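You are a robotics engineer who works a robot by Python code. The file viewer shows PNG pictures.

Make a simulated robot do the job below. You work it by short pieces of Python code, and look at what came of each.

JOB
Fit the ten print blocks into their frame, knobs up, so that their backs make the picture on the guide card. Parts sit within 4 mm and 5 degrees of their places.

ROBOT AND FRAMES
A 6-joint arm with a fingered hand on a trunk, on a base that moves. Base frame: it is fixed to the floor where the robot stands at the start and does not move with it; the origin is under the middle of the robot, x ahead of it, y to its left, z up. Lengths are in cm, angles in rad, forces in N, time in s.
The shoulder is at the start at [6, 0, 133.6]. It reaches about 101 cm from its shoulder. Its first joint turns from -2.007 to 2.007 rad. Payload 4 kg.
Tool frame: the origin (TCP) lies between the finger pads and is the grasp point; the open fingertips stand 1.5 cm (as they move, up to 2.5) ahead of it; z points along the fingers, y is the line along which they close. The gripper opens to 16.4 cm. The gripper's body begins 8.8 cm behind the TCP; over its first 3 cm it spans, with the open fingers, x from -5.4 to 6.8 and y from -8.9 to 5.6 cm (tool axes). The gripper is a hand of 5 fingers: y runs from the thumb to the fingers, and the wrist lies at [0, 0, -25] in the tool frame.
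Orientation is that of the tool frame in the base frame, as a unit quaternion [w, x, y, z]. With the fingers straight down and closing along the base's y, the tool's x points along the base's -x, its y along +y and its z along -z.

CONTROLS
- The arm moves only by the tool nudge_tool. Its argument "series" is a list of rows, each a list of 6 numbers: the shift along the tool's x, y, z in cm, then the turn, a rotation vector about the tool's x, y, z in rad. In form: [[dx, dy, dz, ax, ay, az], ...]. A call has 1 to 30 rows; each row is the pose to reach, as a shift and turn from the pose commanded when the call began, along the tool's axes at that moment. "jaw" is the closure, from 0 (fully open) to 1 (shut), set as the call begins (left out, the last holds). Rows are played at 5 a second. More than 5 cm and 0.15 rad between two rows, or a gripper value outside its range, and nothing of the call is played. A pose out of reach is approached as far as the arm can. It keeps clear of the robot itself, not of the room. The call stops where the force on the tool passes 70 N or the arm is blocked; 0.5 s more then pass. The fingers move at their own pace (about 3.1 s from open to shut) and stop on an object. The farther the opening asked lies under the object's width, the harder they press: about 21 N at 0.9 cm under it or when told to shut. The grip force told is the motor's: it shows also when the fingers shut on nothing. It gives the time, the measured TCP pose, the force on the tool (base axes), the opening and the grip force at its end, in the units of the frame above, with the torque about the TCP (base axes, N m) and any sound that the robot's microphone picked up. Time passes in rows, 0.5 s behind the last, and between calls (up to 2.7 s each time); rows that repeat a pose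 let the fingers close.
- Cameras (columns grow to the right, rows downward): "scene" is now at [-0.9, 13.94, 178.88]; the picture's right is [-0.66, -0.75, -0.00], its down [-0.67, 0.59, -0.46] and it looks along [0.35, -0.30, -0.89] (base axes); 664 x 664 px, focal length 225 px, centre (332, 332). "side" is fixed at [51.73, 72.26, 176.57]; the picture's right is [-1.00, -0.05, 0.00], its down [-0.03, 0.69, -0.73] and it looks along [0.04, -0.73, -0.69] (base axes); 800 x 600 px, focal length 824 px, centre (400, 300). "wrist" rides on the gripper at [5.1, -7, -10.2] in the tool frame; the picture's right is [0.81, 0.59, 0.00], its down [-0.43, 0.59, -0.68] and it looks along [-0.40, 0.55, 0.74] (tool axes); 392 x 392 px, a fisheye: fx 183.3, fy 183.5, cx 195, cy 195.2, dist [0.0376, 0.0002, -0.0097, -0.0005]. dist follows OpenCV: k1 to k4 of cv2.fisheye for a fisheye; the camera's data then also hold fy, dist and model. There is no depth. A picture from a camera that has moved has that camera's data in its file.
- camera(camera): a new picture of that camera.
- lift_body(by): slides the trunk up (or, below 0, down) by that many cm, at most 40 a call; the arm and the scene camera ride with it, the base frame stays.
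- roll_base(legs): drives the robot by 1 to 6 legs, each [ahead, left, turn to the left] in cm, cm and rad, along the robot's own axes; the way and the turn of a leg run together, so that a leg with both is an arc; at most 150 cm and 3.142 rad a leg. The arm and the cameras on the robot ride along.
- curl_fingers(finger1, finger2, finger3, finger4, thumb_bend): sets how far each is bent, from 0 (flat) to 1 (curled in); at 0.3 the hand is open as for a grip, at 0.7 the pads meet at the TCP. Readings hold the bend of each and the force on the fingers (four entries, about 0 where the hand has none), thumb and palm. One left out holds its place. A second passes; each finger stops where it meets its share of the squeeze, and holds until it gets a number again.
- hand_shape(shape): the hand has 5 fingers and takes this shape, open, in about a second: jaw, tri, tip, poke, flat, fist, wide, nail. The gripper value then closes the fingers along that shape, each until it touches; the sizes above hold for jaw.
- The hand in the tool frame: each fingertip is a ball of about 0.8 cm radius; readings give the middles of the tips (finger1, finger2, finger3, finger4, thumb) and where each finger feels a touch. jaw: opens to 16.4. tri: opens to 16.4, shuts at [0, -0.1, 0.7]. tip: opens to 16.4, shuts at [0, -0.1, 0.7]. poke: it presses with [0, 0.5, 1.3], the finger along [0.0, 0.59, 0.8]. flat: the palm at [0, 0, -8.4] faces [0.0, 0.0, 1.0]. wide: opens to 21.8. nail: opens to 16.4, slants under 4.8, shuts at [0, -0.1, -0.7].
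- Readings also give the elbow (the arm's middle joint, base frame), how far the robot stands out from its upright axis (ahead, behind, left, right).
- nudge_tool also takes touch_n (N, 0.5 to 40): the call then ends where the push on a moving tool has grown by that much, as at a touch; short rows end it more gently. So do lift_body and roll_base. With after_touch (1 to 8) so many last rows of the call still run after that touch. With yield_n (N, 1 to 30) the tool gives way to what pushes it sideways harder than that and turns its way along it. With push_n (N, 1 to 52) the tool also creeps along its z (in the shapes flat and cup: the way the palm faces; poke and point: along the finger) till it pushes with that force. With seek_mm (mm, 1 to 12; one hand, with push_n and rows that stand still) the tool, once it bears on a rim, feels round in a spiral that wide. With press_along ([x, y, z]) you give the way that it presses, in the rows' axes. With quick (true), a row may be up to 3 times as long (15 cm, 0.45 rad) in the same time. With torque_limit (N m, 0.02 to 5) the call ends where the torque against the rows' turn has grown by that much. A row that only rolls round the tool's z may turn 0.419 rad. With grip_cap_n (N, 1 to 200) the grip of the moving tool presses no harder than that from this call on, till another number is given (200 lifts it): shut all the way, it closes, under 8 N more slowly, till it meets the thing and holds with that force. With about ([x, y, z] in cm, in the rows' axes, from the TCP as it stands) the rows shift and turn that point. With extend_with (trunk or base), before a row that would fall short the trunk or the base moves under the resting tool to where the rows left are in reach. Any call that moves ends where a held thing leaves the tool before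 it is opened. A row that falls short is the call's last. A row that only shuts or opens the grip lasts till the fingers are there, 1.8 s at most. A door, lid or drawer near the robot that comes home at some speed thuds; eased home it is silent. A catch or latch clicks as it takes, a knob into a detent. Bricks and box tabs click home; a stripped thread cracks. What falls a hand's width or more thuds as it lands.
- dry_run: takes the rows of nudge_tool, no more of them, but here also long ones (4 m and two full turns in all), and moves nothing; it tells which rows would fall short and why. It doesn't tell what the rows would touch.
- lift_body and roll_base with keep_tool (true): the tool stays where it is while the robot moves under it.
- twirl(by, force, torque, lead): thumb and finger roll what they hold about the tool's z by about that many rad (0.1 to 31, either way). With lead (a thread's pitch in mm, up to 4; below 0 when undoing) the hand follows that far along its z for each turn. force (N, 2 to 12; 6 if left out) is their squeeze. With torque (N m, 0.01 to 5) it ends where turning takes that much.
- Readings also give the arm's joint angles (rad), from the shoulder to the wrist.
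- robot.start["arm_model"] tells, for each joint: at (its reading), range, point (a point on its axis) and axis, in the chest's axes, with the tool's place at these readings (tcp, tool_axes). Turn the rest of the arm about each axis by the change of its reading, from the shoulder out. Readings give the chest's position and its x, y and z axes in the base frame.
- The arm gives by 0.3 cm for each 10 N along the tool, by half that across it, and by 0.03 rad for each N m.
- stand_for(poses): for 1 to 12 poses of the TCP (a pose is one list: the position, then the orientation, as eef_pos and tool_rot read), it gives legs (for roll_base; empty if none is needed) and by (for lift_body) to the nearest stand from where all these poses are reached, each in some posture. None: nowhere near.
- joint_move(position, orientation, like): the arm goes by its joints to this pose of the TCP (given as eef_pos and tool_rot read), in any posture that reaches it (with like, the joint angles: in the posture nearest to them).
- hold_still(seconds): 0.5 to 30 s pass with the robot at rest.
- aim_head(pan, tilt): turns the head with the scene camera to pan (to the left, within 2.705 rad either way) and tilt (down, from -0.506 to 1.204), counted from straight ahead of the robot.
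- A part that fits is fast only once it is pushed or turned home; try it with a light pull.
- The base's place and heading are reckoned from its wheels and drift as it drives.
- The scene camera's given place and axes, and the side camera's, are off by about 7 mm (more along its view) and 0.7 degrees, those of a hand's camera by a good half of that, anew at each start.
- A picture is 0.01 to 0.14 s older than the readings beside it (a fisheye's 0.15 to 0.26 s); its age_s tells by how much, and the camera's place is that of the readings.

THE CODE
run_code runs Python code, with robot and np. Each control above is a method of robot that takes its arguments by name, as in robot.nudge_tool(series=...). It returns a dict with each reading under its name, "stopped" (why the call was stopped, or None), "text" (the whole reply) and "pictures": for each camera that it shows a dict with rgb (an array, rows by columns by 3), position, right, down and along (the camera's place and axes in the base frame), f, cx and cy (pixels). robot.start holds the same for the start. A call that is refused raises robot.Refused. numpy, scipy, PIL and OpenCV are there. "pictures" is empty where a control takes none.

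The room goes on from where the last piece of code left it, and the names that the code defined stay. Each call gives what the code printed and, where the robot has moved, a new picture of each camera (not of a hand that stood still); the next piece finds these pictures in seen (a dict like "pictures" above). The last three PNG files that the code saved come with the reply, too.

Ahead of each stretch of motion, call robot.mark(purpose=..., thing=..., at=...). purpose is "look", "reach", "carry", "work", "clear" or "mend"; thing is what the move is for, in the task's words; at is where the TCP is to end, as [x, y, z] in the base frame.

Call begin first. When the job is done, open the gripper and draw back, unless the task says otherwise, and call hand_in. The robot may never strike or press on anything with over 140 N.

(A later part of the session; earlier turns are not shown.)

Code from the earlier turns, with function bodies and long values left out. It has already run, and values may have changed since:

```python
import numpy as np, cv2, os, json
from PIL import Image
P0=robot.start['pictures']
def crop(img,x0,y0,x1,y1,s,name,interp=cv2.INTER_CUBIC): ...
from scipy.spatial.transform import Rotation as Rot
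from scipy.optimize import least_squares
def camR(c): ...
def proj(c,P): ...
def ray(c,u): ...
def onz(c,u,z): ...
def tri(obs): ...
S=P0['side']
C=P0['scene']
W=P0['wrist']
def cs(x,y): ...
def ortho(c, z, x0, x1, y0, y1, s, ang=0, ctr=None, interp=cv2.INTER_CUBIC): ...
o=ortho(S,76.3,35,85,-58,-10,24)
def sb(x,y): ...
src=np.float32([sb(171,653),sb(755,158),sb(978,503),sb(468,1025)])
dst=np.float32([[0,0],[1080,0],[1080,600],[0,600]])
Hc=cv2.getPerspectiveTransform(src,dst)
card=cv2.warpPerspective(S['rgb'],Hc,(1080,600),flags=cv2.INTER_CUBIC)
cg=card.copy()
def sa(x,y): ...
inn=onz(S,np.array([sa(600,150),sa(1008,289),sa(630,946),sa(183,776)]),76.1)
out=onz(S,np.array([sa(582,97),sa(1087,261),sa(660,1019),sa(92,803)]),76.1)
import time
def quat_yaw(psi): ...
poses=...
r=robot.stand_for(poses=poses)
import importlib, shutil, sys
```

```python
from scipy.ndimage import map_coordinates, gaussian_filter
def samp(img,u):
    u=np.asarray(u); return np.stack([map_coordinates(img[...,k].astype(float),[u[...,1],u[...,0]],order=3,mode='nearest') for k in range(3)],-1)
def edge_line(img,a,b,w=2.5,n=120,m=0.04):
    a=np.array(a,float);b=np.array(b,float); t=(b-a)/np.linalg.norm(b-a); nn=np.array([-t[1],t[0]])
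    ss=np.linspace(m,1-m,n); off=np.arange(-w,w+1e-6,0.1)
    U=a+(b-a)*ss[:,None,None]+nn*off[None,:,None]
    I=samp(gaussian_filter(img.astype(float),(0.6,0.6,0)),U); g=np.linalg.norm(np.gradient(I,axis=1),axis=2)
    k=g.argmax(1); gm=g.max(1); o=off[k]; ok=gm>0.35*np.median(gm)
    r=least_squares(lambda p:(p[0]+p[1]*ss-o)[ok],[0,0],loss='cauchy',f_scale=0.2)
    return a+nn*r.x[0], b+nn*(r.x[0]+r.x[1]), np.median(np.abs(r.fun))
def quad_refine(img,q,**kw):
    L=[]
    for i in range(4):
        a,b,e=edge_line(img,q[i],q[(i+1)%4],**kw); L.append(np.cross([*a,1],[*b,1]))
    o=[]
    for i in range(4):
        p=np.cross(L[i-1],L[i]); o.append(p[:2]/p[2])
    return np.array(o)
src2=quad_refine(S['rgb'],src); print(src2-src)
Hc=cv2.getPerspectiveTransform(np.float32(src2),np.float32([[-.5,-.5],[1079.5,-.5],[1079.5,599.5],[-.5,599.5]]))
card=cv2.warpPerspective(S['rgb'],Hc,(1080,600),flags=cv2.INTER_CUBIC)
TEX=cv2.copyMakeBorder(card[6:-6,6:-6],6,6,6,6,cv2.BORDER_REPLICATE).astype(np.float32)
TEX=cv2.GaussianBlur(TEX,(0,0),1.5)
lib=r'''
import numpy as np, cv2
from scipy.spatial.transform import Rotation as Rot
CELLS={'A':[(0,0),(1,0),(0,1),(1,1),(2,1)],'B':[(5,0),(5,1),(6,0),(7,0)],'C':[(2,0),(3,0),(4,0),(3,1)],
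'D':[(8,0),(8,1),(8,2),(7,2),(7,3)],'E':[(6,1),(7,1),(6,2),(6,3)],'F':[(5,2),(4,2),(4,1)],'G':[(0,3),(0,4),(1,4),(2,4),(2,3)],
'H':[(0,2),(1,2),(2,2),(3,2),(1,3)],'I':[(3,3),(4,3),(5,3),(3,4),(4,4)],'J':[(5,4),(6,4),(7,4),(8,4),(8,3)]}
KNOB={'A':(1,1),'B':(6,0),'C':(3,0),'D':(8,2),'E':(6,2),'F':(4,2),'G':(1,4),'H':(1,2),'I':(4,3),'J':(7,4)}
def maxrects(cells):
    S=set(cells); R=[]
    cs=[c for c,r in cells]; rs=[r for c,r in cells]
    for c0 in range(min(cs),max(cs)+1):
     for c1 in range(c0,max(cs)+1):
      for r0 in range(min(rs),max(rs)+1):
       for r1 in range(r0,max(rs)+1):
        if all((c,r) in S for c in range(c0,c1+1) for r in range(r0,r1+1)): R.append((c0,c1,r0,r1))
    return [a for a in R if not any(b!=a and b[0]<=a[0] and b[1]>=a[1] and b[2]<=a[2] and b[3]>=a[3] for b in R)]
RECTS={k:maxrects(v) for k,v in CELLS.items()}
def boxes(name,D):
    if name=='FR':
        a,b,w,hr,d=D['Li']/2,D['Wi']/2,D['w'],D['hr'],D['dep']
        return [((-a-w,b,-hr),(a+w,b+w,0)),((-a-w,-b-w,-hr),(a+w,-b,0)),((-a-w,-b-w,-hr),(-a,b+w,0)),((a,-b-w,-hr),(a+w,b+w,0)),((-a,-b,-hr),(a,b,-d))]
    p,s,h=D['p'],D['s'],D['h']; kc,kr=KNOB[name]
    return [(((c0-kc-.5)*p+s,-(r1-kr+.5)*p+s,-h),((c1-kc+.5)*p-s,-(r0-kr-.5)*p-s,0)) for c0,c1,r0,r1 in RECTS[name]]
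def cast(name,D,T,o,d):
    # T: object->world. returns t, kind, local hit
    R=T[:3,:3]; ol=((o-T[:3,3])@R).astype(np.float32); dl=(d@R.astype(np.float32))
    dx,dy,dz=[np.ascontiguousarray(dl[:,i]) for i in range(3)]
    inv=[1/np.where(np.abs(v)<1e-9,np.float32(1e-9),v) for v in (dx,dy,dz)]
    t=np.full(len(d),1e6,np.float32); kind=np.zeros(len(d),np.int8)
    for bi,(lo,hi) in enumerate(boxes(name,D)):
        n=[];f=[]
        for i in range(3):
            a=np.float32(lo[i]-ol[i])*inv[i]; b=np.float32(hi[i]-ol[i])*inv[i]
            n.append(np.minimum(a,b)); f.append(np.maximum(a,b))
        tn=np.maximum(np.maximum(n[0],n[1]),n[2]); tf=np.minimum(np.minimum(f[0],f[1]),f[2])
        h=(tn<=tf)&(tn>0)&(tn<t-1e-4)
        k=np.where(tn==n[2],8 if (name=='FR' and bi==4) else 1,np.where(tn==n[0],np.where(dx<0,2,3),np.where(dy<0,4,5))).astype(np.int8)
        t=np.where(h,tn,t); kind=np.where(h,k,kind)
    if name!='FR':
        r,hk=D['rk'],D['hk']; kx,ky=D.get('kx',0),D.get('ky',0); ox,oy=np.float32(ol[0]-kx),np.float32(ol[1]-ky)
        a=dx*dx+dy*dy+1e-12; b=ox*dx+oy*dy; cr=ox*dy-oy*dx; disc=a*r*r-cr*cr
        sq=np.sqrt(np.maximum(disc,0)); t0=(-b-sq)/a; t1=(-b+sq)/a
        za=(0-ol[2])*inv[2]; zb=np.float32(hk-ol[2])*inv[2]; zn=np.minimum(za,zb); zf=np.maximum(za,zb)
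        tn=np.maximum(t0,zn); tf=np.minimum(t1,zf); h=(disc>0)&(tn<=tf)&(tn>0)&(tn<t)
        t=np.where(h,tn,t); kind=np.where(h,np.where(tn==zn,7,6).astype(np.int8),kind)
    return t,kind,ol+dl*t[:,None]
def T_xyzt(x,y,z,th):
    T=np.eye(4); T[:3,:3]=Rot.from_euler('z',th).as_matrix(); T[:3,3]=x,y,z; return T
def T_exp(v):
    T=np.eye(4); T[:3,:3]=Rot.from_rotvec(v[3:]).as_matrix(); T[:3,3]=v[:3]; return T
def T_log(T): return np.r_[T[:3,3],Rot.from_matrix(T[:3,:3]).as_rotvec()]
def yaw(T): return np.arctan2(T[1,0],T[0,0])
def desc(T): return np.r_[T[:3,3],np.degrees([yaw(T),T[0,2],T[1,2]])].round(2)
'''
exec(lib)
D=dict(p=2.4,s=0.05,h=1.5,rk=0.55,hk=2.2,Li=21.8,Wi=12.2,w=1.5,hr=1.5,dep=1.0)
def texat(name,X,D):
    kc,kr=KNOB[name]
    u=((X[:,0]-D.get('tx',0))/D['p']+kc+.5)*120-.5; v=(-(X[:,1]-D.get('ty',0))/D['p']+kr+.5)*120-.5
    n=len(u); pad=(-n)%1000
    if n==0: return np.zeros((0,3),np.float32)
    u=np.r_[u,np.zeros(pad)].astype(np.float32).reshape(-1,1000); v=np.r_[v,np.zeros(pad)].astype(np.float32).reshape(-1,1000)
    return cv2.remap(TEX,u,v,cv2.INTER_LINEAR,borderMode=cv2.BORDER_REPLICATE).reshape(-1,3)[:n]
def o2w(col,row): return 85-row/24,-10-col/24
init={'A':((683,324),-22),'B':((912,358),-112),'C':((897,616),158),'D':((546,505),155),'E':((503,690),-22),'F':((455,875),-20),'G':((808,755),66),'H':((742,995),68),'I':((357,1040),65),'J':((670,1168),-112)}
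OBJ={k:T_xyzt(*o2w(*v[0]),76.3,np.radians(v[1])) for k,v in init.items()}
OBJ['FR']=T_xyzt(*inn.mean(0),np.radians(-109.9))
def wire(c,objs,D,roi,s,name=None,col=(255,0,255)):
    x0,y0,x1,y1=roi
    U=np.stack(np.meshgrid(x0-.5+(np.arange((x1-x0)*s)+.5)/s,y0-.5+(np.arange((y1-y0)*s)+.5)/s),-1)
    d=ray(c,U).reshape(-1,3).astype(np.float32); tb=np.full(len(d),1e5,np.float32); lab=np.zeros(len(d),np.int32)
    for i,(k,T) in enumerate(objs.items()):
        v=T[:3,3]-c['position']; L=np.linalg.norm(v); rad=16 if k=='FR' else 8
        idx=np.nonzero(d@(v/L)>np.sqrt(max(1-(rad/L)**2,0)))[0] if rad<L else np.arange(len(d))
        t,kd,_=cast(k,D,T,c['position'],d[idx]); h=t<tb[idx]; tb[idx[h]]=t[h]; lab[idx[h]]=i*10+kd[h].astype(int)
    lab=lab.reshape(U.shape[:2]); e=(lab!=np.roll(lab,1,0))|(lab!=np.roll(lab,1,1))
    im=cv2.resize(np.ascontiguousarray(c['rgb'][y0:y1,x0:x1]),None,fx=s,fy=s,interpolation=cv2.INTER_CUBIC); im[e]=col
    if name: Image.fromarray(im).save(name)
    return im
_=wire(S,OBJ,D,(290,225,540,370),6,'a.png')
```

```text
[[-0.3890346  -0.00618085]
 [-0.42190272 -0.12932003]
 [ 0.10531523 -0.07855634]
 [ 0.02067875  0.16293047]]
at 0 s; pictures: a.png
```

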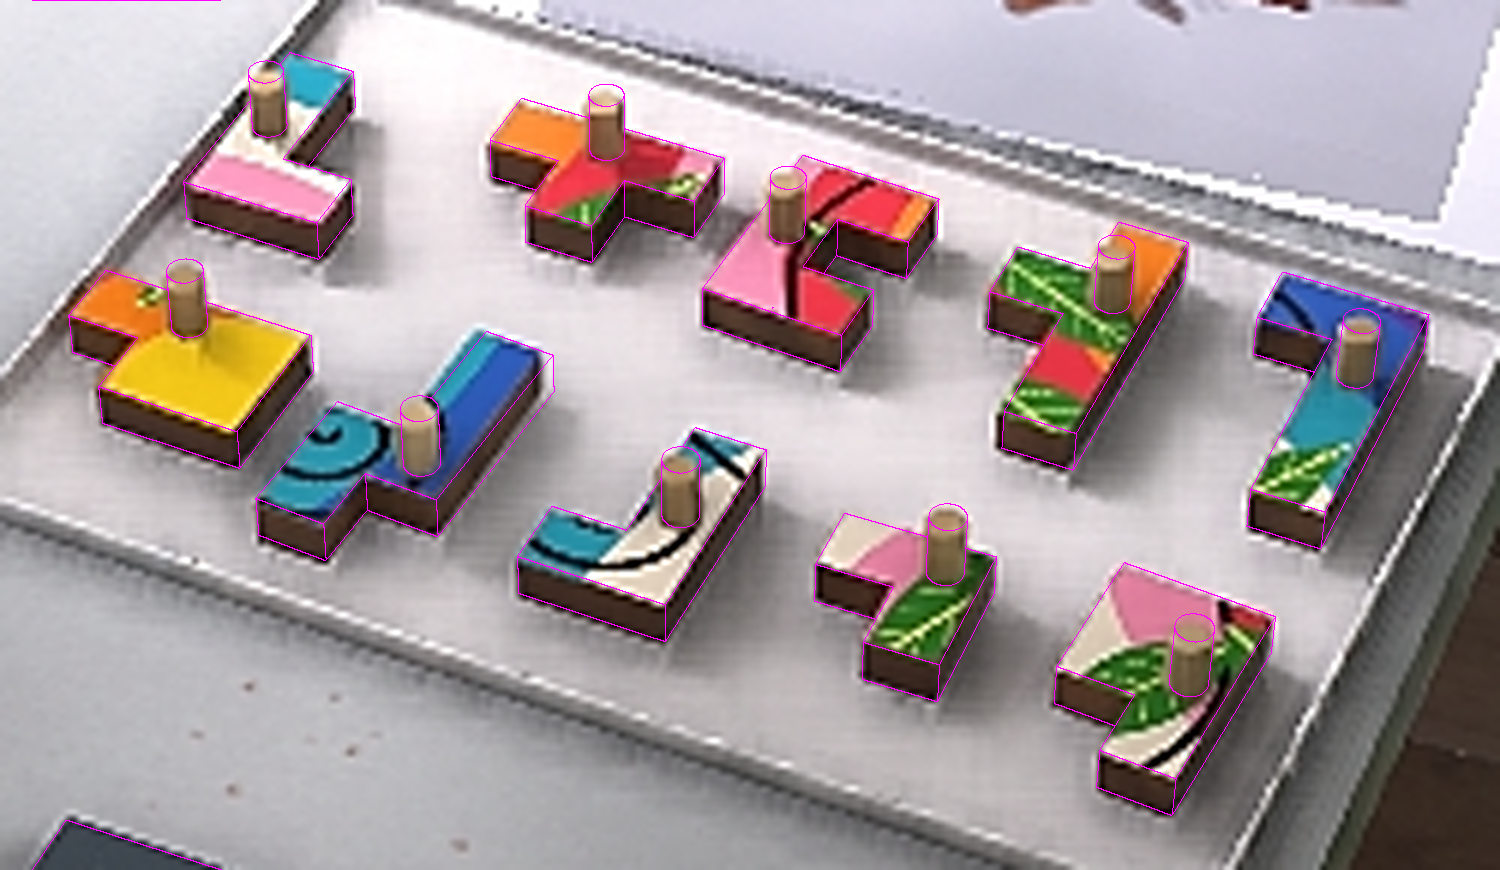

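```python
lib2=r'''
NB=19
def basis(name,D,T,kind,X):
    B=np.zeros((len(kind),NB),np.float32); R=T[:3,:3]
    nl={2:R[:,0],3:-R[:,0],4:R[:,1],5:-R[:,1]}
    if name=='FR':
        B[kind==1,14]=1; B[kind==8,15]=1
        for k,n in nl.items(): B[kind==k,16:19]=[1,n[0],n[1]]
    else:
        m=kind==1; B[m,0]=1; t=texat(name,X[m],D)/255; B[m,1:4]=t; B[m,4]=t.min(1)**2
        for k,n in nl.items():
            m=kind==k; B[m,5:8]=[1,n[0],n[1]]; B[m,8]=X[m,2]/D['h']+.5
        m=kind==6; n=X[m]*[1,1,0]/D['rk']@R.T; B[m,9]=1; B[m,10]=n[:,0]; B[m,11]=n[:,1]; B[m,12]=X[m,2]/D['hk']-.5
        B[kind==7,13]=1
    return B
def G(a,s): 
    if s<=0: return a
    return cv2.GaussianBlur(a,(0,0),s,borderType=cv2.BORDER_REPLICATE)
def disk(r): return cv2.getStructuringElement(cv2.MORPH_ELLIPSE,(2*r+1,2*r+1))
PSF={'side':(0.8,0.75),'wrist':(0.5,1.0)}
class View:
    def __init__(s,c,name,T,D,others={},mask=None,ss=None,pad=7,grow=3):
        s.c,s.name=c,name; fish=c.get('model')=='fisheye'; s.pre,s.sig=PSF['wrist' if fish else 'side']; s.grow=grow
        pts=[]
        for lo,hi in boxes(name,D):
            g=np.stack(np.meshgrid(*[np.linspace(lo[i],hi[i],5) for i in range(3)]),-1).reshape(-1,3); pts.append(g)
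        if name!='FR': pts.append(np.array([[a,b,D['hk']] for a in(-.6,.6) for b in (-.6,.6)]))
        u=proj(c,np.concatenate(pts)@T[:3,:3].T+T[:3,3]); Hh,Ww=c['rgb'].shape[:2]
        x0,y0=np.maximum(np.floor(u.min(0)).astype(int)-pad,0); x1,y1=np.minimum(np.ceil(u.max(0)).astype(int)+pad,[Ww,Hh])
        s.roi=(x0,y0,x1,y1); s.w,s.h=x1-x0,y1-y0
        if ss is None: ss=int(np.clip(np.sqrt(90000/(s.w*s.h)),2,5))
        s.ss=ss
        U=np.stack(np.meshgrid(x0-.5+(np.arange(s.w*ss)+.5)/ss,y0-.5+(np.arange(s.h*ss)+.5)/ss),-1)
        U=U+np.random.default_rng(0).uniform(-.5,.5,U.shape)/ss
        s.d=ray(c,U).reshape(-1,3).astype(np.float32); s.o=c['position']
        s.raw=c['rgb'][y0:y1,x0:x1].astype(np.float32); s.img=G(s.raw,s.pre)
        s.ok=np.ones((s.h,s.w),bool) if mask is None else ~mask[y0:y1,x0:x1]
        s.to=np.full(len(s.d),1e5,np.float32); s.Bo=np.zeros((len(s.d),NB),np.float32)
        for k,To in others.items():
            if k==name: continue
            v=To[:3,3]-s.o; L=np.linalg.norm(v); rad=16 if k=='FR' else 8
            idx=np.nonzero(s.d@(v/L)>np.sqrt(max(1-(rad/L)**2,0)))[0] if rad<L else np.arange(len(s.d))
            if len(idx)==0: continue
            t,kd,X=cast(k,D,To,s.o,s.d[idx]); h=t<s.to[idx]
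            s.to[idx[h]]=t[h]; s.Bo[idx[h]]=basis(k,D,To,kd[h],X[h])
        s.idx=np.arange(len(s.d))
    def down(s,A):
        A=A.reshape(s.h*s.ss,s.w*s.ss,-1)
        return np.concatenate([cv2.resize(np.ascontiguousarray(A[...,i:i+4]),(s.w,s.h),interpolation=cv2.INTER_AREA).reshape(s.h,s.w,-1) for i in range(0,A.shape[2],4)],2)
    def blur(s,A): return np.concatenate([G(np.ascontiguousarray(A[...,i:i+4]),s.sig).reshape(s.h,s.w,-1) for i in range(0,A.shape[2],4)],2)
    def setup(s,T,D):
        t,kd,X=cast(s.name,D,T,s.o,s.d); h=t<s.to
        B=s.Bo.copy(); B[h]=basis(s.name,D,T,kd[h],X[h]); al=(h|(s.to<1e5)).astype(np.float32)
        own=s.down(h.astype(np.float32))[...,0]>0
        s.reg=(cv2.dilate(own.astype(np.uint8),disk(s.grow))>0)&s.ok
        act=cv2.dilate(own.astype(np.uint8),disk(2)); s.idx=np.nonzero(np.repeat(np.repeat(act,s.ss,0),s.ss,1).ravel())[0]
        A=s.down(al)[...,0]; free=((cv2.dilate((A>0).astype(np.uint8),disk(2))==0)&s.ok).astype(np.float32)
        s.bg=(G(s.raw*free[...,None],2)+1e-3*G(s.raw*free[...,None],8)+1e-6*150)/(G(free,2)+1e-3*G(free,8)+1e-6)[...,None]
        Bb=s.blur(s.down(B)); bgp=G(s.bg*(1-A)[...,None],s.sig); Y=(s.img-bgp)[s.reg]; M=Bb[s.reg]; w=np.ones(len(Y))
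        for _ in range(4):
            s.col=np.linalg.solve((M*w[:,None]).T@M+1e-3*np.eye(NB),(M*w[:,None]).T@Y).astype(np.float32)
            e=np.linalg.norm(M@s.col-Y,axis=1); w=1/(1+(e/30)**2)
        s.Co=np.c_[s.Bo@s.col,(s.to<1e5)].astype(np.float32); s.syn=Bb@s.col+bgp
    def render(s,T,D):
        t,kd,X=cast(s.name,D,T,s.o,s.d[s.idx]); h=t<s.to[s.idx]; Cc=s.Co.copy()
        Cc[s.idx[h],:3]=basis(s.name,D,T,kd[h],X[h])@s.col; Cc[s.idx[h],3]=1
        A=s.down(Cc); return G(A[...,:3]+s.bg*(1-A[...,3:]),s.sig)
    def hp(s,r):
        w=s.reg.astype(np.float32); return r-0.9*G(r*w[...,None],2.5)/(G(w,2.5)+1e-6)[...,None]
    def lin(s,T,D,dof,dims=()):
        s.setup(T,D); r=s.hp(s.img-s.render(T,D))[s.reg]
        px=np.linalg.norm(T[:3,3]-s.o)/s.c['f']; st=0.4*px; J=[]
        for i in dof:
            v=np.zeros(6); v[i]=st if i<3 else st/(9 if s.name=='FR' else 3.5)
            J.append(s.hp(s.render(T@T_exp(v),D)-s.render(T@T_exp(-v),D))[s.reg]/(2*v[i]))
        for k in dims:
            e=st/2 if k=='p' else st
            J.append(s.hp(s.render(T,{**D,k:D[k]+e})-s.render(T,{**D,k:D[k]-e}))[s.reg]/(2*e))
        J=np.stack(J,-1).astype(float); e=np.linalg.norm(r,axis=1); sc=max(2.5*np.median(e),10); w=1/(1+(e/sc)**2)
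        s.rms=np.sqrt((w*e**2).sum()/w.sum()/3); s.n=len(e)
        Jw=(J*w[:,None,None]).reshape(-1,J.shape[2]); k=1/(s.rms**2*25)
        return Jw.T@J.reshape(-1,J.shape[2])*k, Jw.T@r.ravel()*k
    def show(s,name=None,z=5):
        a=np.concatenate([s.img,s.syn*np.where(s.reg,1,.4)[...,None],128+2*s.hp(s.img-s.syn)*s.reg[...,None]],1)
        a=cv2.resize(np.clip(a,0,255).astype(np.uint8),None,fx=z,fy=z,interpolation=cv2.INTER_CUBIC)
        if name: Image.fromarray(a).save(name)
        return a
def fit(c,name,T,D,dof=(0,1,5),others={},mask=None,it=8,coarse=0,prior=None):
    dof=list(dof)
    for ph in ([coarse,0] if coarse else [0]):
        V=View(c,name,T,D,others,mask,pad=7+int(3*ph),grow=3+int(ph),ss=2 if ph else None)
        if ph: V.img=G(V.raw,np.hypot(V.pre,ph)); V.sig=np.hypot(V.sig,ph)
        for i in range(it):
            H,g=V.lin(T,D,dof); H2=H+np.diag([1 if j<3 else 30 for j in dof])
            if prior is not None:
                e=T_log(np.linalg.inv(T)@prior[0])[dof]; Pm=np.diag(1/np.array(prior[1])[dof]**2); H2=H2+Pm; g=g+Pm@e
            x=np.linalg.solve(H2,g); v=np.zeros(6); v[dof]=x*1.2; T=T@T_exp(v)
            if np.abs(v[:3]).max()<.003 and np.abs(v[3:]).max()<.001: break
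    V.H=H; V.sd=np.sqrt(np.diag(np.linalg.inv(H+1e-6*np.eye(len(dof))))); V.T=T
    return T,V
'''
exec(lib2)
t0=time.time(); VS={}
for k in 'ABCDEFGHIJ':
    OBJ[k],VS[k]=fit(S,k,OBJ[k],D,others=OBJ,it=10); print(k,desc(OBJ[k]),round(VS[k].rms,1),VS[k].sd.round(3))
print(time.time()-t0)
def joint(items,D,dims,it=4):
    # items: list of [View,T,dof]
    for _ in range(it):
        Hd=np.zeros((len(dims),)*2); gd=np.zeros(len(dims)); st=[]
        for V,T,dof in items:
            H,g=V.lin(T,D,dof,dims); n=len(dof); Ai=np.linalg.inv(H[:n,:n]+1e-3*np.eye(n))
            Hd+=H[n:,n:]-H[n:,:n]@Ai@H[:n,n:]; gd+=g[n:]-H[n:,:n]@Ai@g[:n]; st.append((Ai,H[:n,n:],g[:n]))
        x=np.linalg.solve(Hd+np.eye(len(dims)),gd); D={**D,**{k:D[k]+x[i] for i,k in enumerate(dims)}}
        for I,(Ai,Bm,g) in zip(items,st):
            v=np.zeros(6); v[list(I[2])]=Ai@(g-Bm@x); I[1]=I[1]@T_exp(v)
    print({k:(round(float(D[k]),3),round(float(s),3)) for k,s in zip(dims,np.sqrt(np.diag(np.linalg.inv(Hd+np.eye(len(dims))))))},np.mean([I[0].rms for I in items]))
    return D
items=[[VS[k],OBJ[k],(0,1,5)] for k in 'ABCDEFGHIJ']
D1=joint(items,{**D,'tx':0,'ty':0},['p','s','h','rk','hk','tx','ty'],5)
Image.fromarray(np.concatenate([cv2.resize(VS[k].show(),(1200,400)) for k in 'AEH'],0)).save('a.png')
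```

```text
A [ 71.53 -38.39  76.3  -23.29   0.     0.  ] 6.9 [0.011 0.011 0.005]
B [  70.04  -47.82   76.3  -110.56    0.      0.  ] 9.6 [0.015 0.012 0.005]
C [ 59.38 -47.24  76.3  159.87   0.     0.  ] 6.5 [0.01  0.011 0.004]
D [ 64.05 -32.71  76.3  157.6    0.     0.  ] 5.4 [0.007 0.009 0.002]
E [ 56.3  -30.85  76.3  -21.5    0.     0.  ] 6.4 [0.006 0.009 0.003]
F [ 48.56 -28.97  76.3  -20.64   0.     0.  ] 5.3 [0.009 0.012 0.004]
G [ 53.6  -43.62  76.3   65.96   0.     0.  ] 6.8 [0.011 0.008 0.003]
H [ 43.62 -40.76  76.3   66.68   0.     0.  ] 6.7 [0.011 0.009 0.003]
I [ 41.72 -24.78  76.3   65.4    0.     0.  ] 4.8 [0.008 0.005 0.002]
J [  36.33  -37.76   76.3  -112.56    0.      0.  ] 7.1 [0.013 0.009 0.002]
4.833910703659058
{'p': (2.398, 0.003), 's': (0.076, 0.003), 'h': (1.592, 0.007), 'rk': (0.613, 0.006), 'hk': (1.943, 0.015), 'tx': (-0.002, 0.005), 'ty': (-0.008, 0.005)} 5.78176
at 0 s; pictures: a.png
```

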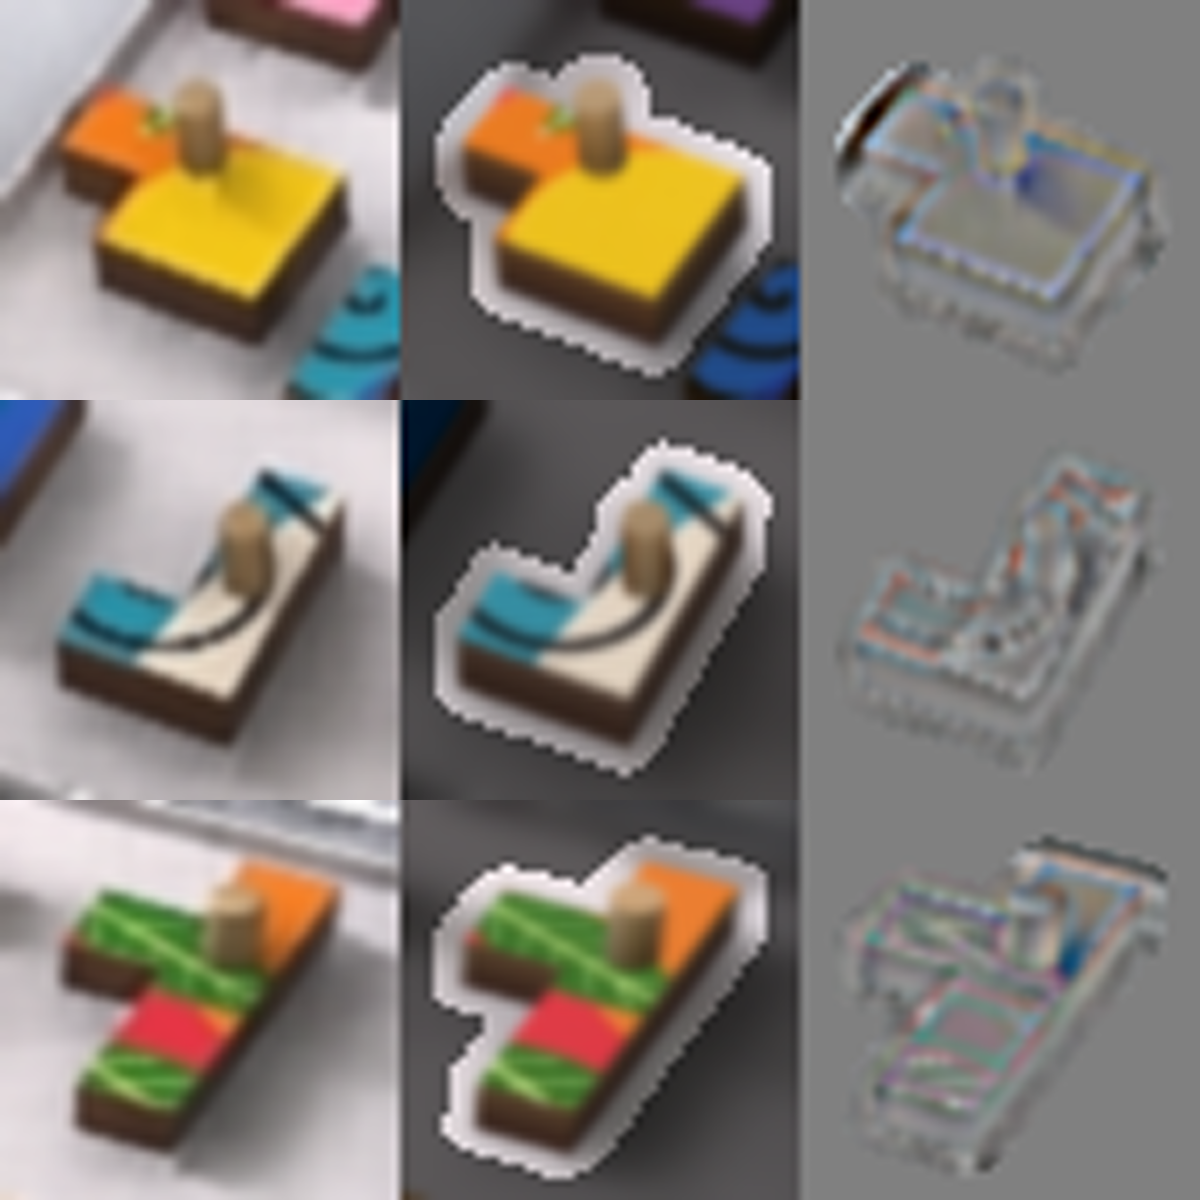

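```python
D.update(p=2.4,s=0.075,h=1.6,rk=0.6,hk=2.0)
for k in 'ABCDEFGHIJ':
    OBJ[k],VS[k]=fit(S,k,OBJ[k],D,others=OBJ,it=10); print(k,desc(OBJ[k]),round(VS[k].rms,1))
OBJ['FR'],VF=fit(S,'FR',OBJ['FR'],D,it=6)
items=[[VF,OBJ['FR'],(0,1,5)]]
D2=joint(items,D,['Li','Wi','w','hr','dep'],8); print(desc(items[0][1]))
VF.show('a.png',3)
_=wire(S,{'FR':items[0][1]},D2,(210,350,400,530),6,'b.png')
```

```text
A [ 71.52 -38.41  76.3  -23.38   0.     0.  ] 6.3
B [  70.03  -47.84   76.3  -110.69    0.      0.  ] 8.5
C [ 59.38 -47.28  76.3  159.82   0.     0.  ] 5.6
D [ 64.05 -32.74  76.3  157.49   0.     0.  ] 4.6
E [ 56.29 -30.86  76.3  -21.67   0.     0.  ] 5.4
F [ 48.56 -28.99  76.3  -20.83   0.     0.  ] 4.5
G [ 53.59 -43.65  76.3   65.66   0.     0.  ] 6.1
H [ 43.62 -40.78  76.3   66.47   0.     0.  ] 5.9
I [ 41.72 -24.79  76.3   65.43   0.     0.  ] 4.3
J [  36.32  -37.79   76.3  -112.54    0.      0.  ] 6.5
{'Li': (21.771, 0.008), 'Wi': (12.108, 0.007), 'w': (1.585, 0.003), 'hr': (1.508, 0.008), 'dep': (1.141, 0.015)} 2.0222983
[  69.61   -4.12   76.1  -110.1     0.      0.  ]
at 0 s; pictures: a.png, b.png
```

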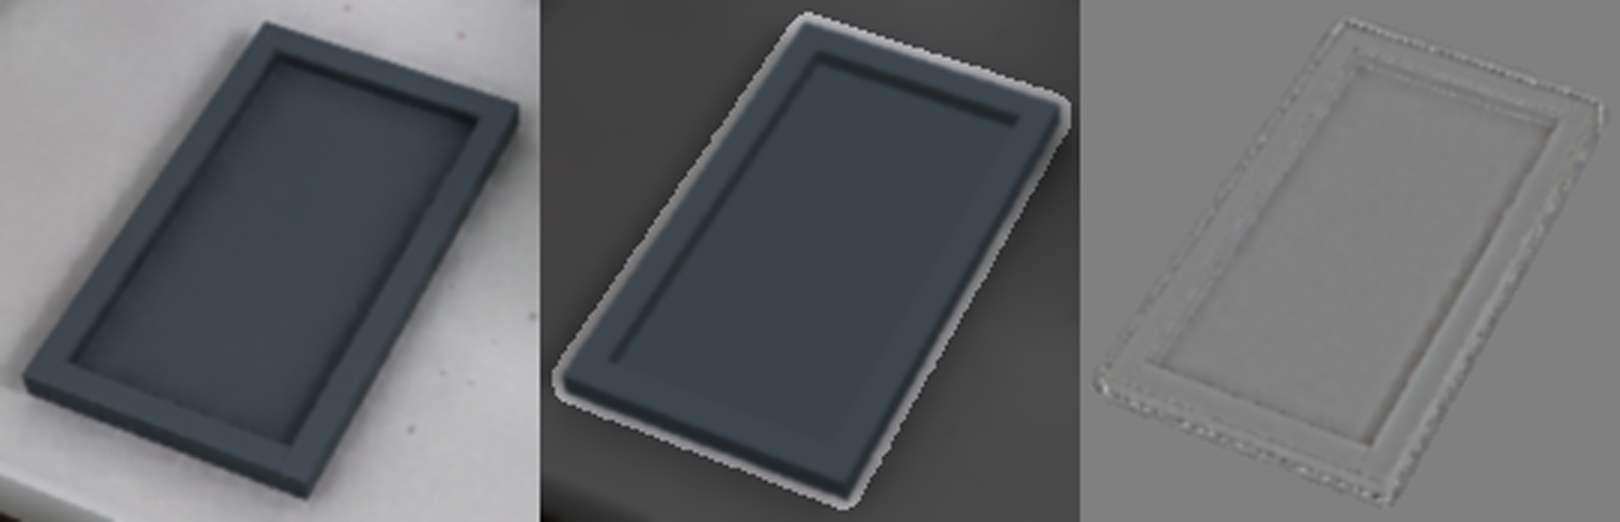

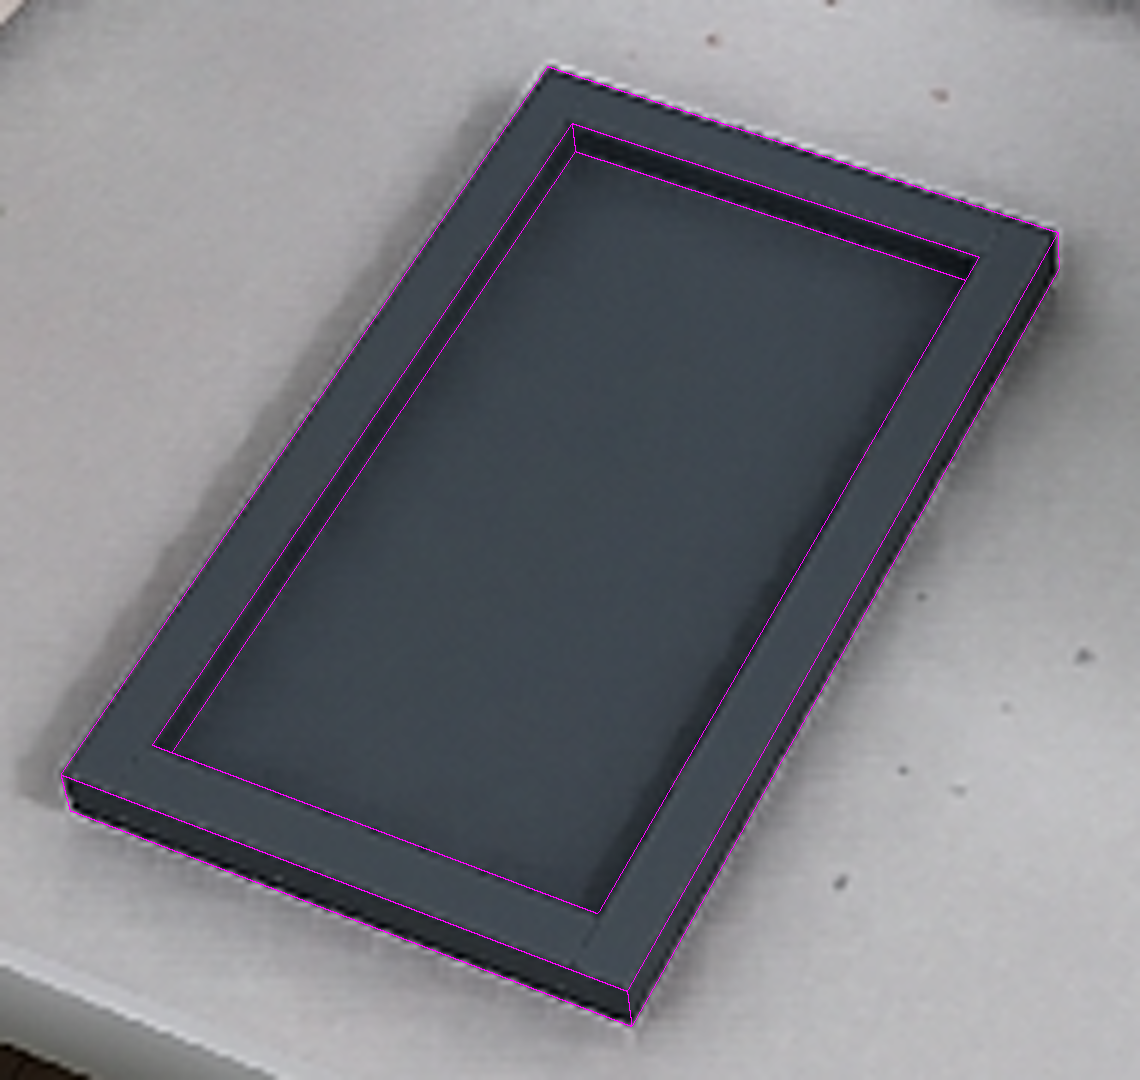

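```python
D.update(Li=21.75,Wi=12.15,w=1.6,hr=1.5,dep=1.1); OBJ['FR']=items[0][1]
OBJS0={k:v.copy() for k,v in OBJ.items()}
robot.mark(purpose='reach',thing='print block with the yellow sun',at=[71.5,-38.4,78.2])
r=robot.roll_base(legs=[[14,-12,0]]); print(r['text']); R1=r
r=robot.hand_shape(shape='tri'); print(r['text']); R2=r
```

```text
t: 2.0
eef_pos: [31.55, -55.36, 103.11]
tool_rot: [0.0, 0.001, 1.0, 0.001]
force: [-0.7, 0.5, 0.3]
ft_torque: [0.04, -0.01, -0.02]
grip_width: 16.41
finger_force: 0.1
shape: jaw
bend: [0.3, 0.3, 0.3, 0.3, 0.3]
finger forces: [0.0, 0.0, 0.1, 0.1, 0.0, 0.1]
fingertips: [[8.47, -2.83, 0.62], [5.35, 7.32, 0.72], [-5.3, 7.3, 0.68], [-8.52, -2.8, 0.66], [0.06, -9.0, 0.78]]
joint angles: [1.306, 0.555, 0.0, 2.08, 0.0, 0.508, -2.876]
elbow: [25.64, -33.11, 161.49]
trunk travel left (down, up): [-86.4, 12.6]
robot x, y, heading: [14.26, -11.81, -0.001]
stands out: [30.8, 32.9, 30.8, 53.3]
chest position: [13.77, -12.04, 133.68]
chest axes: [[1.0, -0.0018, -0.0004], [0.0018, 1.0, 0.0012], [0.0004, -0.0012, 1.0]]
head pan, tilt: [-0.719, 1.093]
t: 2.9
eef_pos: [31.51, -55.32, 103.14]
tool_rot: [0.0, 0.001, 1.0, 0.001]
force: [0.6, -0.5, 0.7]
ft_torque: [0.01, -0.04, 0.0]
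grip_width: 16.41
finger_force: 0.0
shape: tri
bend: [0.09, 0.3, 0.3, 0.09, 0.19]
finger forces: [0.0, 0.0, 0.0, 0.1, 0.1, 0.0]
fingertips: [[10.89, -3.57, -0.84], [5.35, 7.32, 0.72], [-5.3, 7.3, 0.68], [-10.88, -3.49, -0.81], [0.06, -9.0, 0.78]]
joint angles: [1.306, 0.553, 0.0, 2.08, 0.0, 0.508, -2.876]
elbow: [25.64, -33.11, 161.49]
trunk travel left (down, up): [-86.4, 12.6]
robot x, y, heading: [14.27, -11.81, -0.001]
stands out: [30.8, 32.9, 30.8, 53.3]
chest position: [13.73, -12.0, 133.68]
chest axes: [[1.0, -0.0019, -0.0001], [0.0019, 1.0, 0.0009], [0.0001, -0.0009, 1.0]]
head pan, tilt: [-0.719, 1.093]
at 3 s; pictures: scene, wrist, side
```

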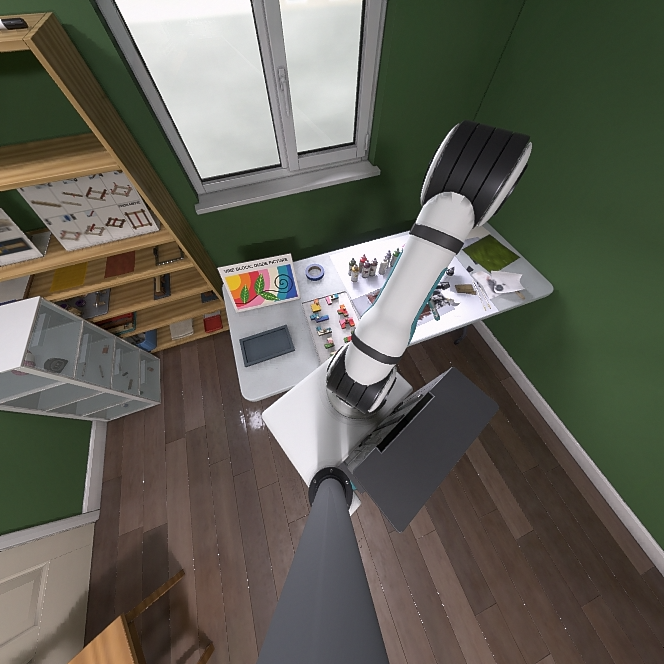

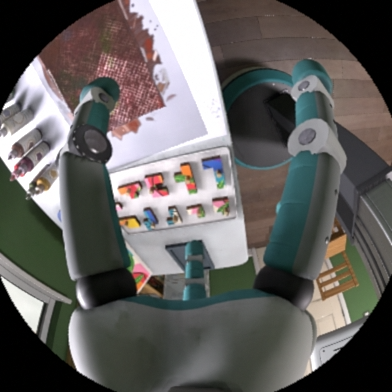

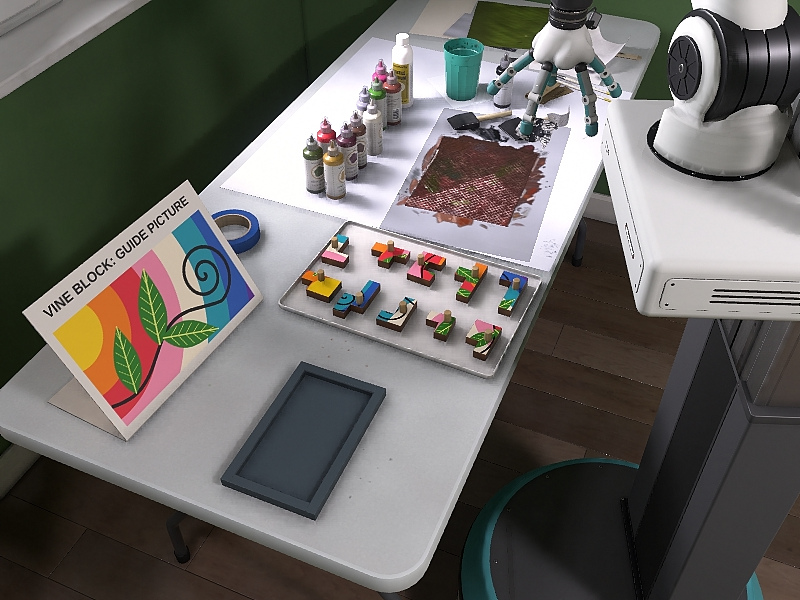

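```python
def T_of(r):
    w,x,y,z=r['tool_rot']; T=np.eye(4); T[:3,:3]=Rot.from_quat([x,y,z,w]).as_matrix(); T[:3,3]=r['eef_pos']; return T
def camT(c):
    T=np.eye(4); U,_,Vt=np.linalg.svd(camR(c).T); T[:3,:3]=U@Vt; T[:3,3]=c['position']; return T
def withT(c,T): return {**c,'position':T[:3,3].copy(),'right':T[:3,0].copy(),'down':T[:3,1].copy(),'along':T[:3,2].copy()}
inv=np.linalg.inv
print(repr(R2['eef_pos']),repr(R2['tool_rot']))
W1=seen['wrist']; S1=seen['side']
print(inv(T_of(robot.start))@camT(W)); print(inv(T_of(R2))@camT(W1)); print(S1['position'],S1['along'])
_=wire(W1,OBJ,D,(100,130,260,290),7,'a.png')
im=wire(W1,{},D,(0,0,392,392),3)
Tt=T_of(R2)
for p in R2['fingertips']:
    u=proj(W1,Tt[:3,:3]@np.array(p)+Tt[:3,3]); cv2.circle(im,tuple(int(v) for v in (u+.5)*3),4,(255,255,0),-1)
Image.fromarray(im).save('b.png')
im=wire(S1,{},D,(470,0,640,150),6)
for p in R2['fingertips']:
    u=proj(S1,Tt[:3,:3]@np.array(p)+Tt[:3,3])-[470,0]; cv2.circle(im,tuple(int(v) for v in (u+.5)*6),4,(255,255,0),-1)
Image.fromarray(im).save('c.png')
```

```text
[31.51, -55.32, 103.14] [0.0, 0.001, 1.0, 0.001]
[[ 8.09776336e-01 -4.33664366e-01 -3.95218299e-01  5.10000000e+00]
 [ 5.86729181e-01  5.94669934e-01  5.49651287e-01 -6.96000000e+00]
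 [-3.33973741e-03 -6.76980714e-01  7.35993179e-01 -1.01900000e+01]
 [ 0.00000000e+00  0.00000000e+00  0.00000000e+00  1.00000000e+00]]
[[ 8.07913504e-01 -4.34056643e-01 -3.98585751e-01  4.89599027e+00]
 [ 5.89300959e-01  5.94634481e-01  5.46931635e-01 -6.99973198e+00]
 [-3.86478299e-04 -6.76760419e-01  7.36203223e-01 -1.00440097e+01]
 [ 0.00000000e+00  0.00000000e+00  0.00000000e+00  1.00000000e+00]]
[ 51.73  72.26 176.57] [ 0.0353 -0.7253 -0.6875]
at 3 s; pictures: a.png, b.png, c.png
```

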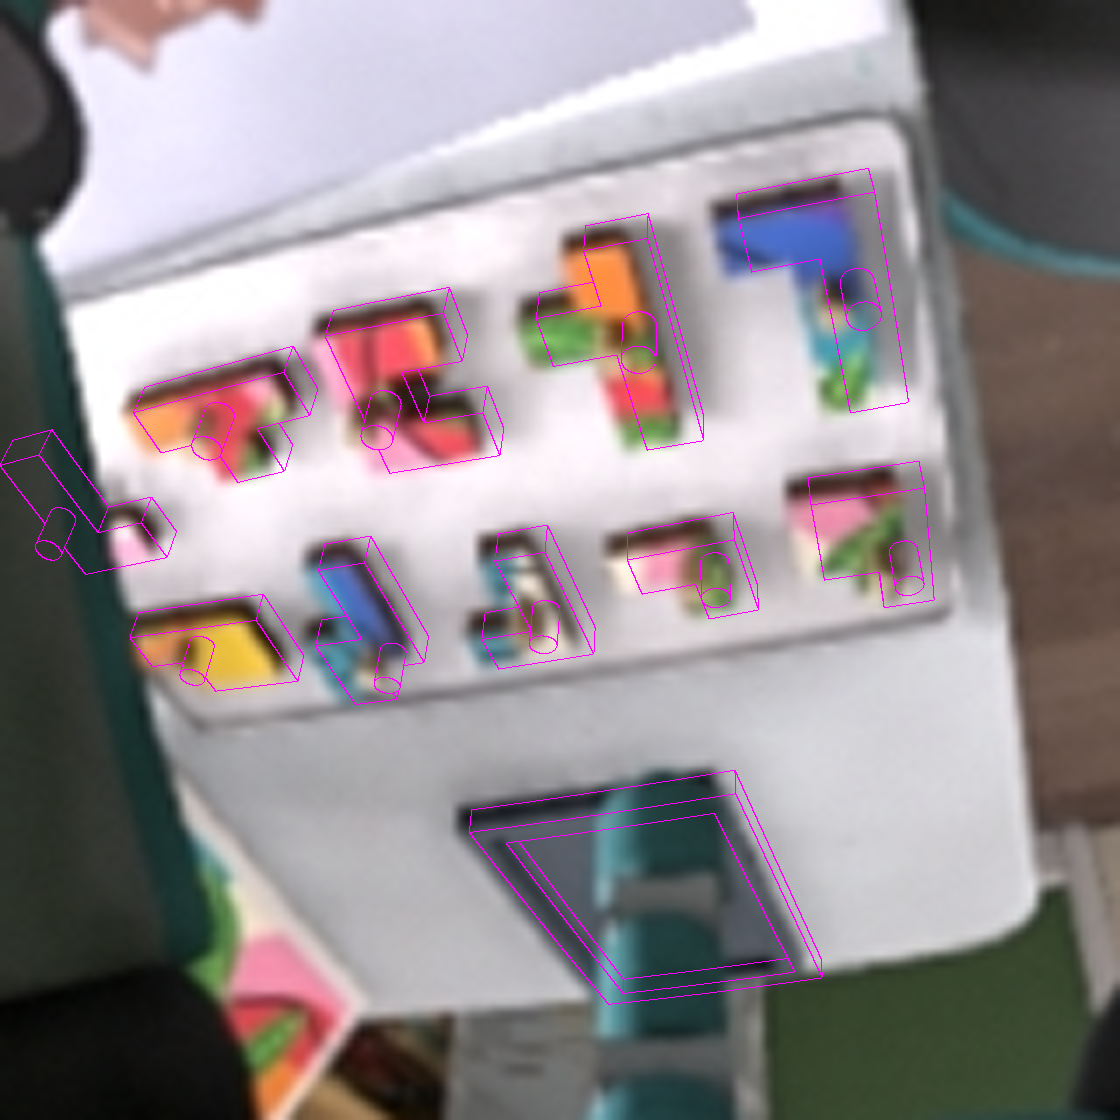

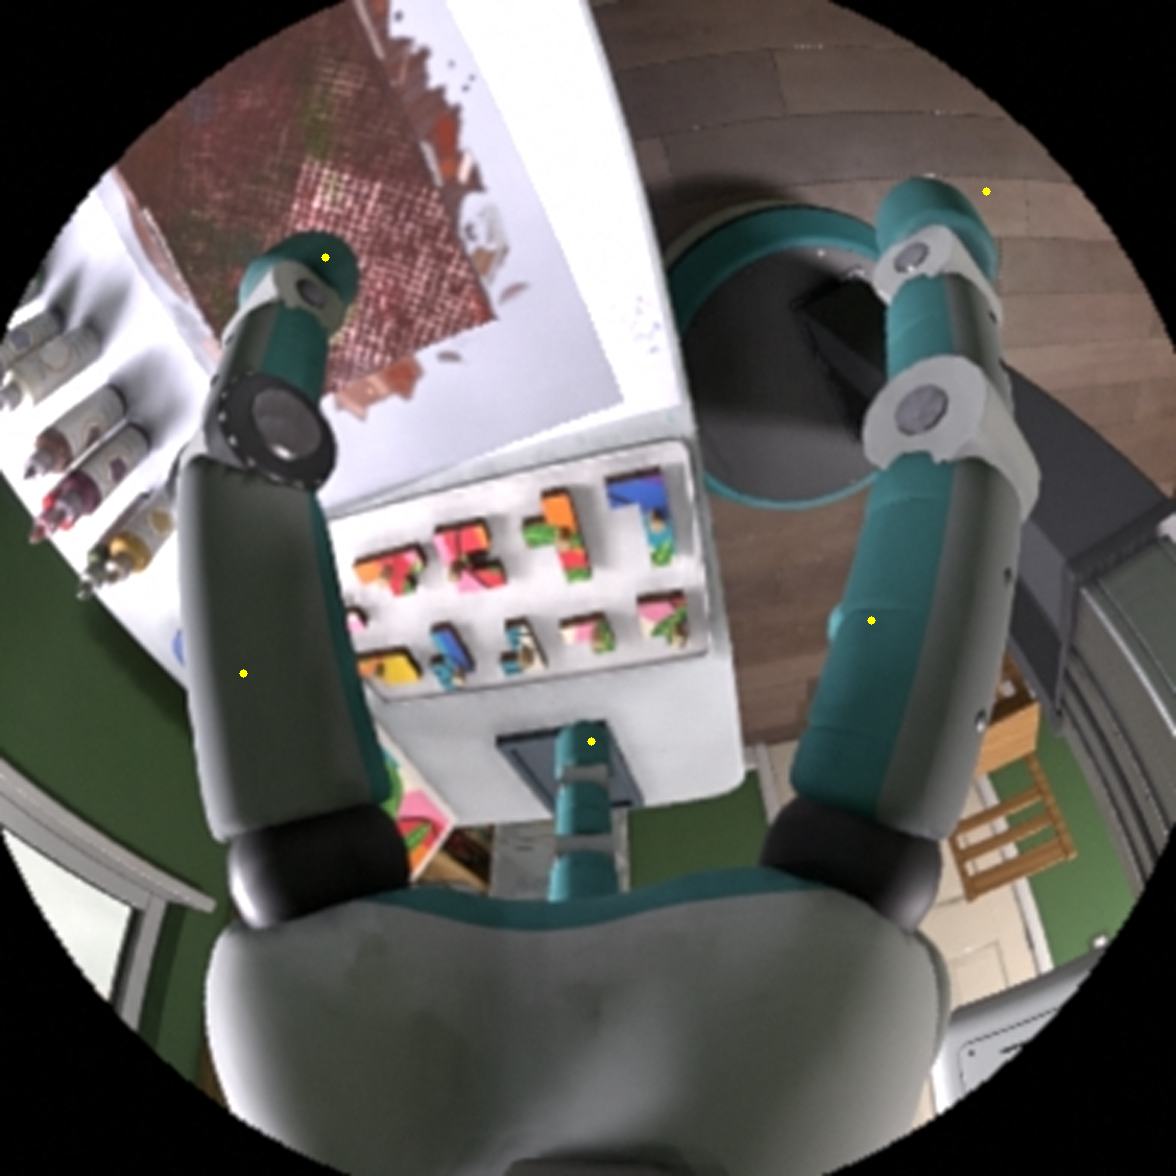

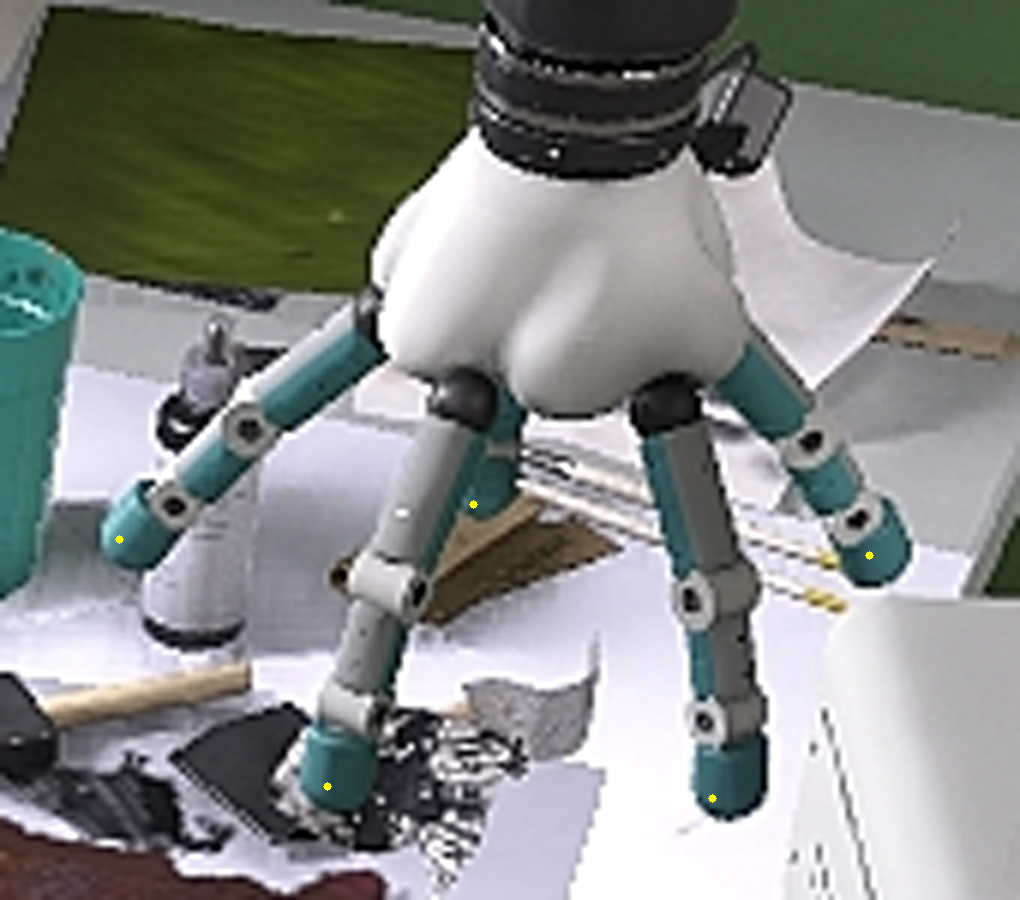

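```python
M0=inv(T_of(robot.start))@camT(W)
for i in range(3):
    r=robot.camera(camera='wrist'); print(r['text'], [k for k in r.keys()])
    c=r['pictures']['wrist']; Tq=camT(c)@inv(M0); print(Tq[:3,3].round(3),Rot.from_matrix(Tq[:3,:3]).as_quat().round(4), np.abs(c['rgb'].astype(int)-W1['rgb']).mean())
Tq=camT(W1)@inv(M0); print(Tq[:3,3].round(3),Rot.from_matrix(Tq[:3,:3]).as_quat().round(4))
r=robot.dry_run(series=[[-40,17,20,0,0,0.35]]); print(r['text'])
```

```text
taken ['stopped', 'text', 'taken', 'pictures']
[ 31.758 -55.396 102.991] [0.0026 1.     0.     0.0011] 2.227884648757462
taken ['stopped', 'text', 'taken', 'pictures']
[ 31.758 -55.396 102.991] [0.0026 1.     0.     0.0011] 10.813549909759823
taken ['stopped', 'text', 'taken', 'pictures']
[ 31.758 -55.396 102.991] [0.0026 1.     0.     0.0011] 7.124507583645703
[ 31.758 -55.396 102.991] [0.0026 1.     0.     0.0011]
every row is in reach
fingertips at the last pose, as now bent (base frame): [[60.1, -37.8, 83.9], [69.1, -29.6, 82.5], [79.1, -33.3, 82.4], [80.7, -45.4, 83.9], [68.5, -46.7, 82.4]]
at 3 s; pictures: scene, wrist, side
```

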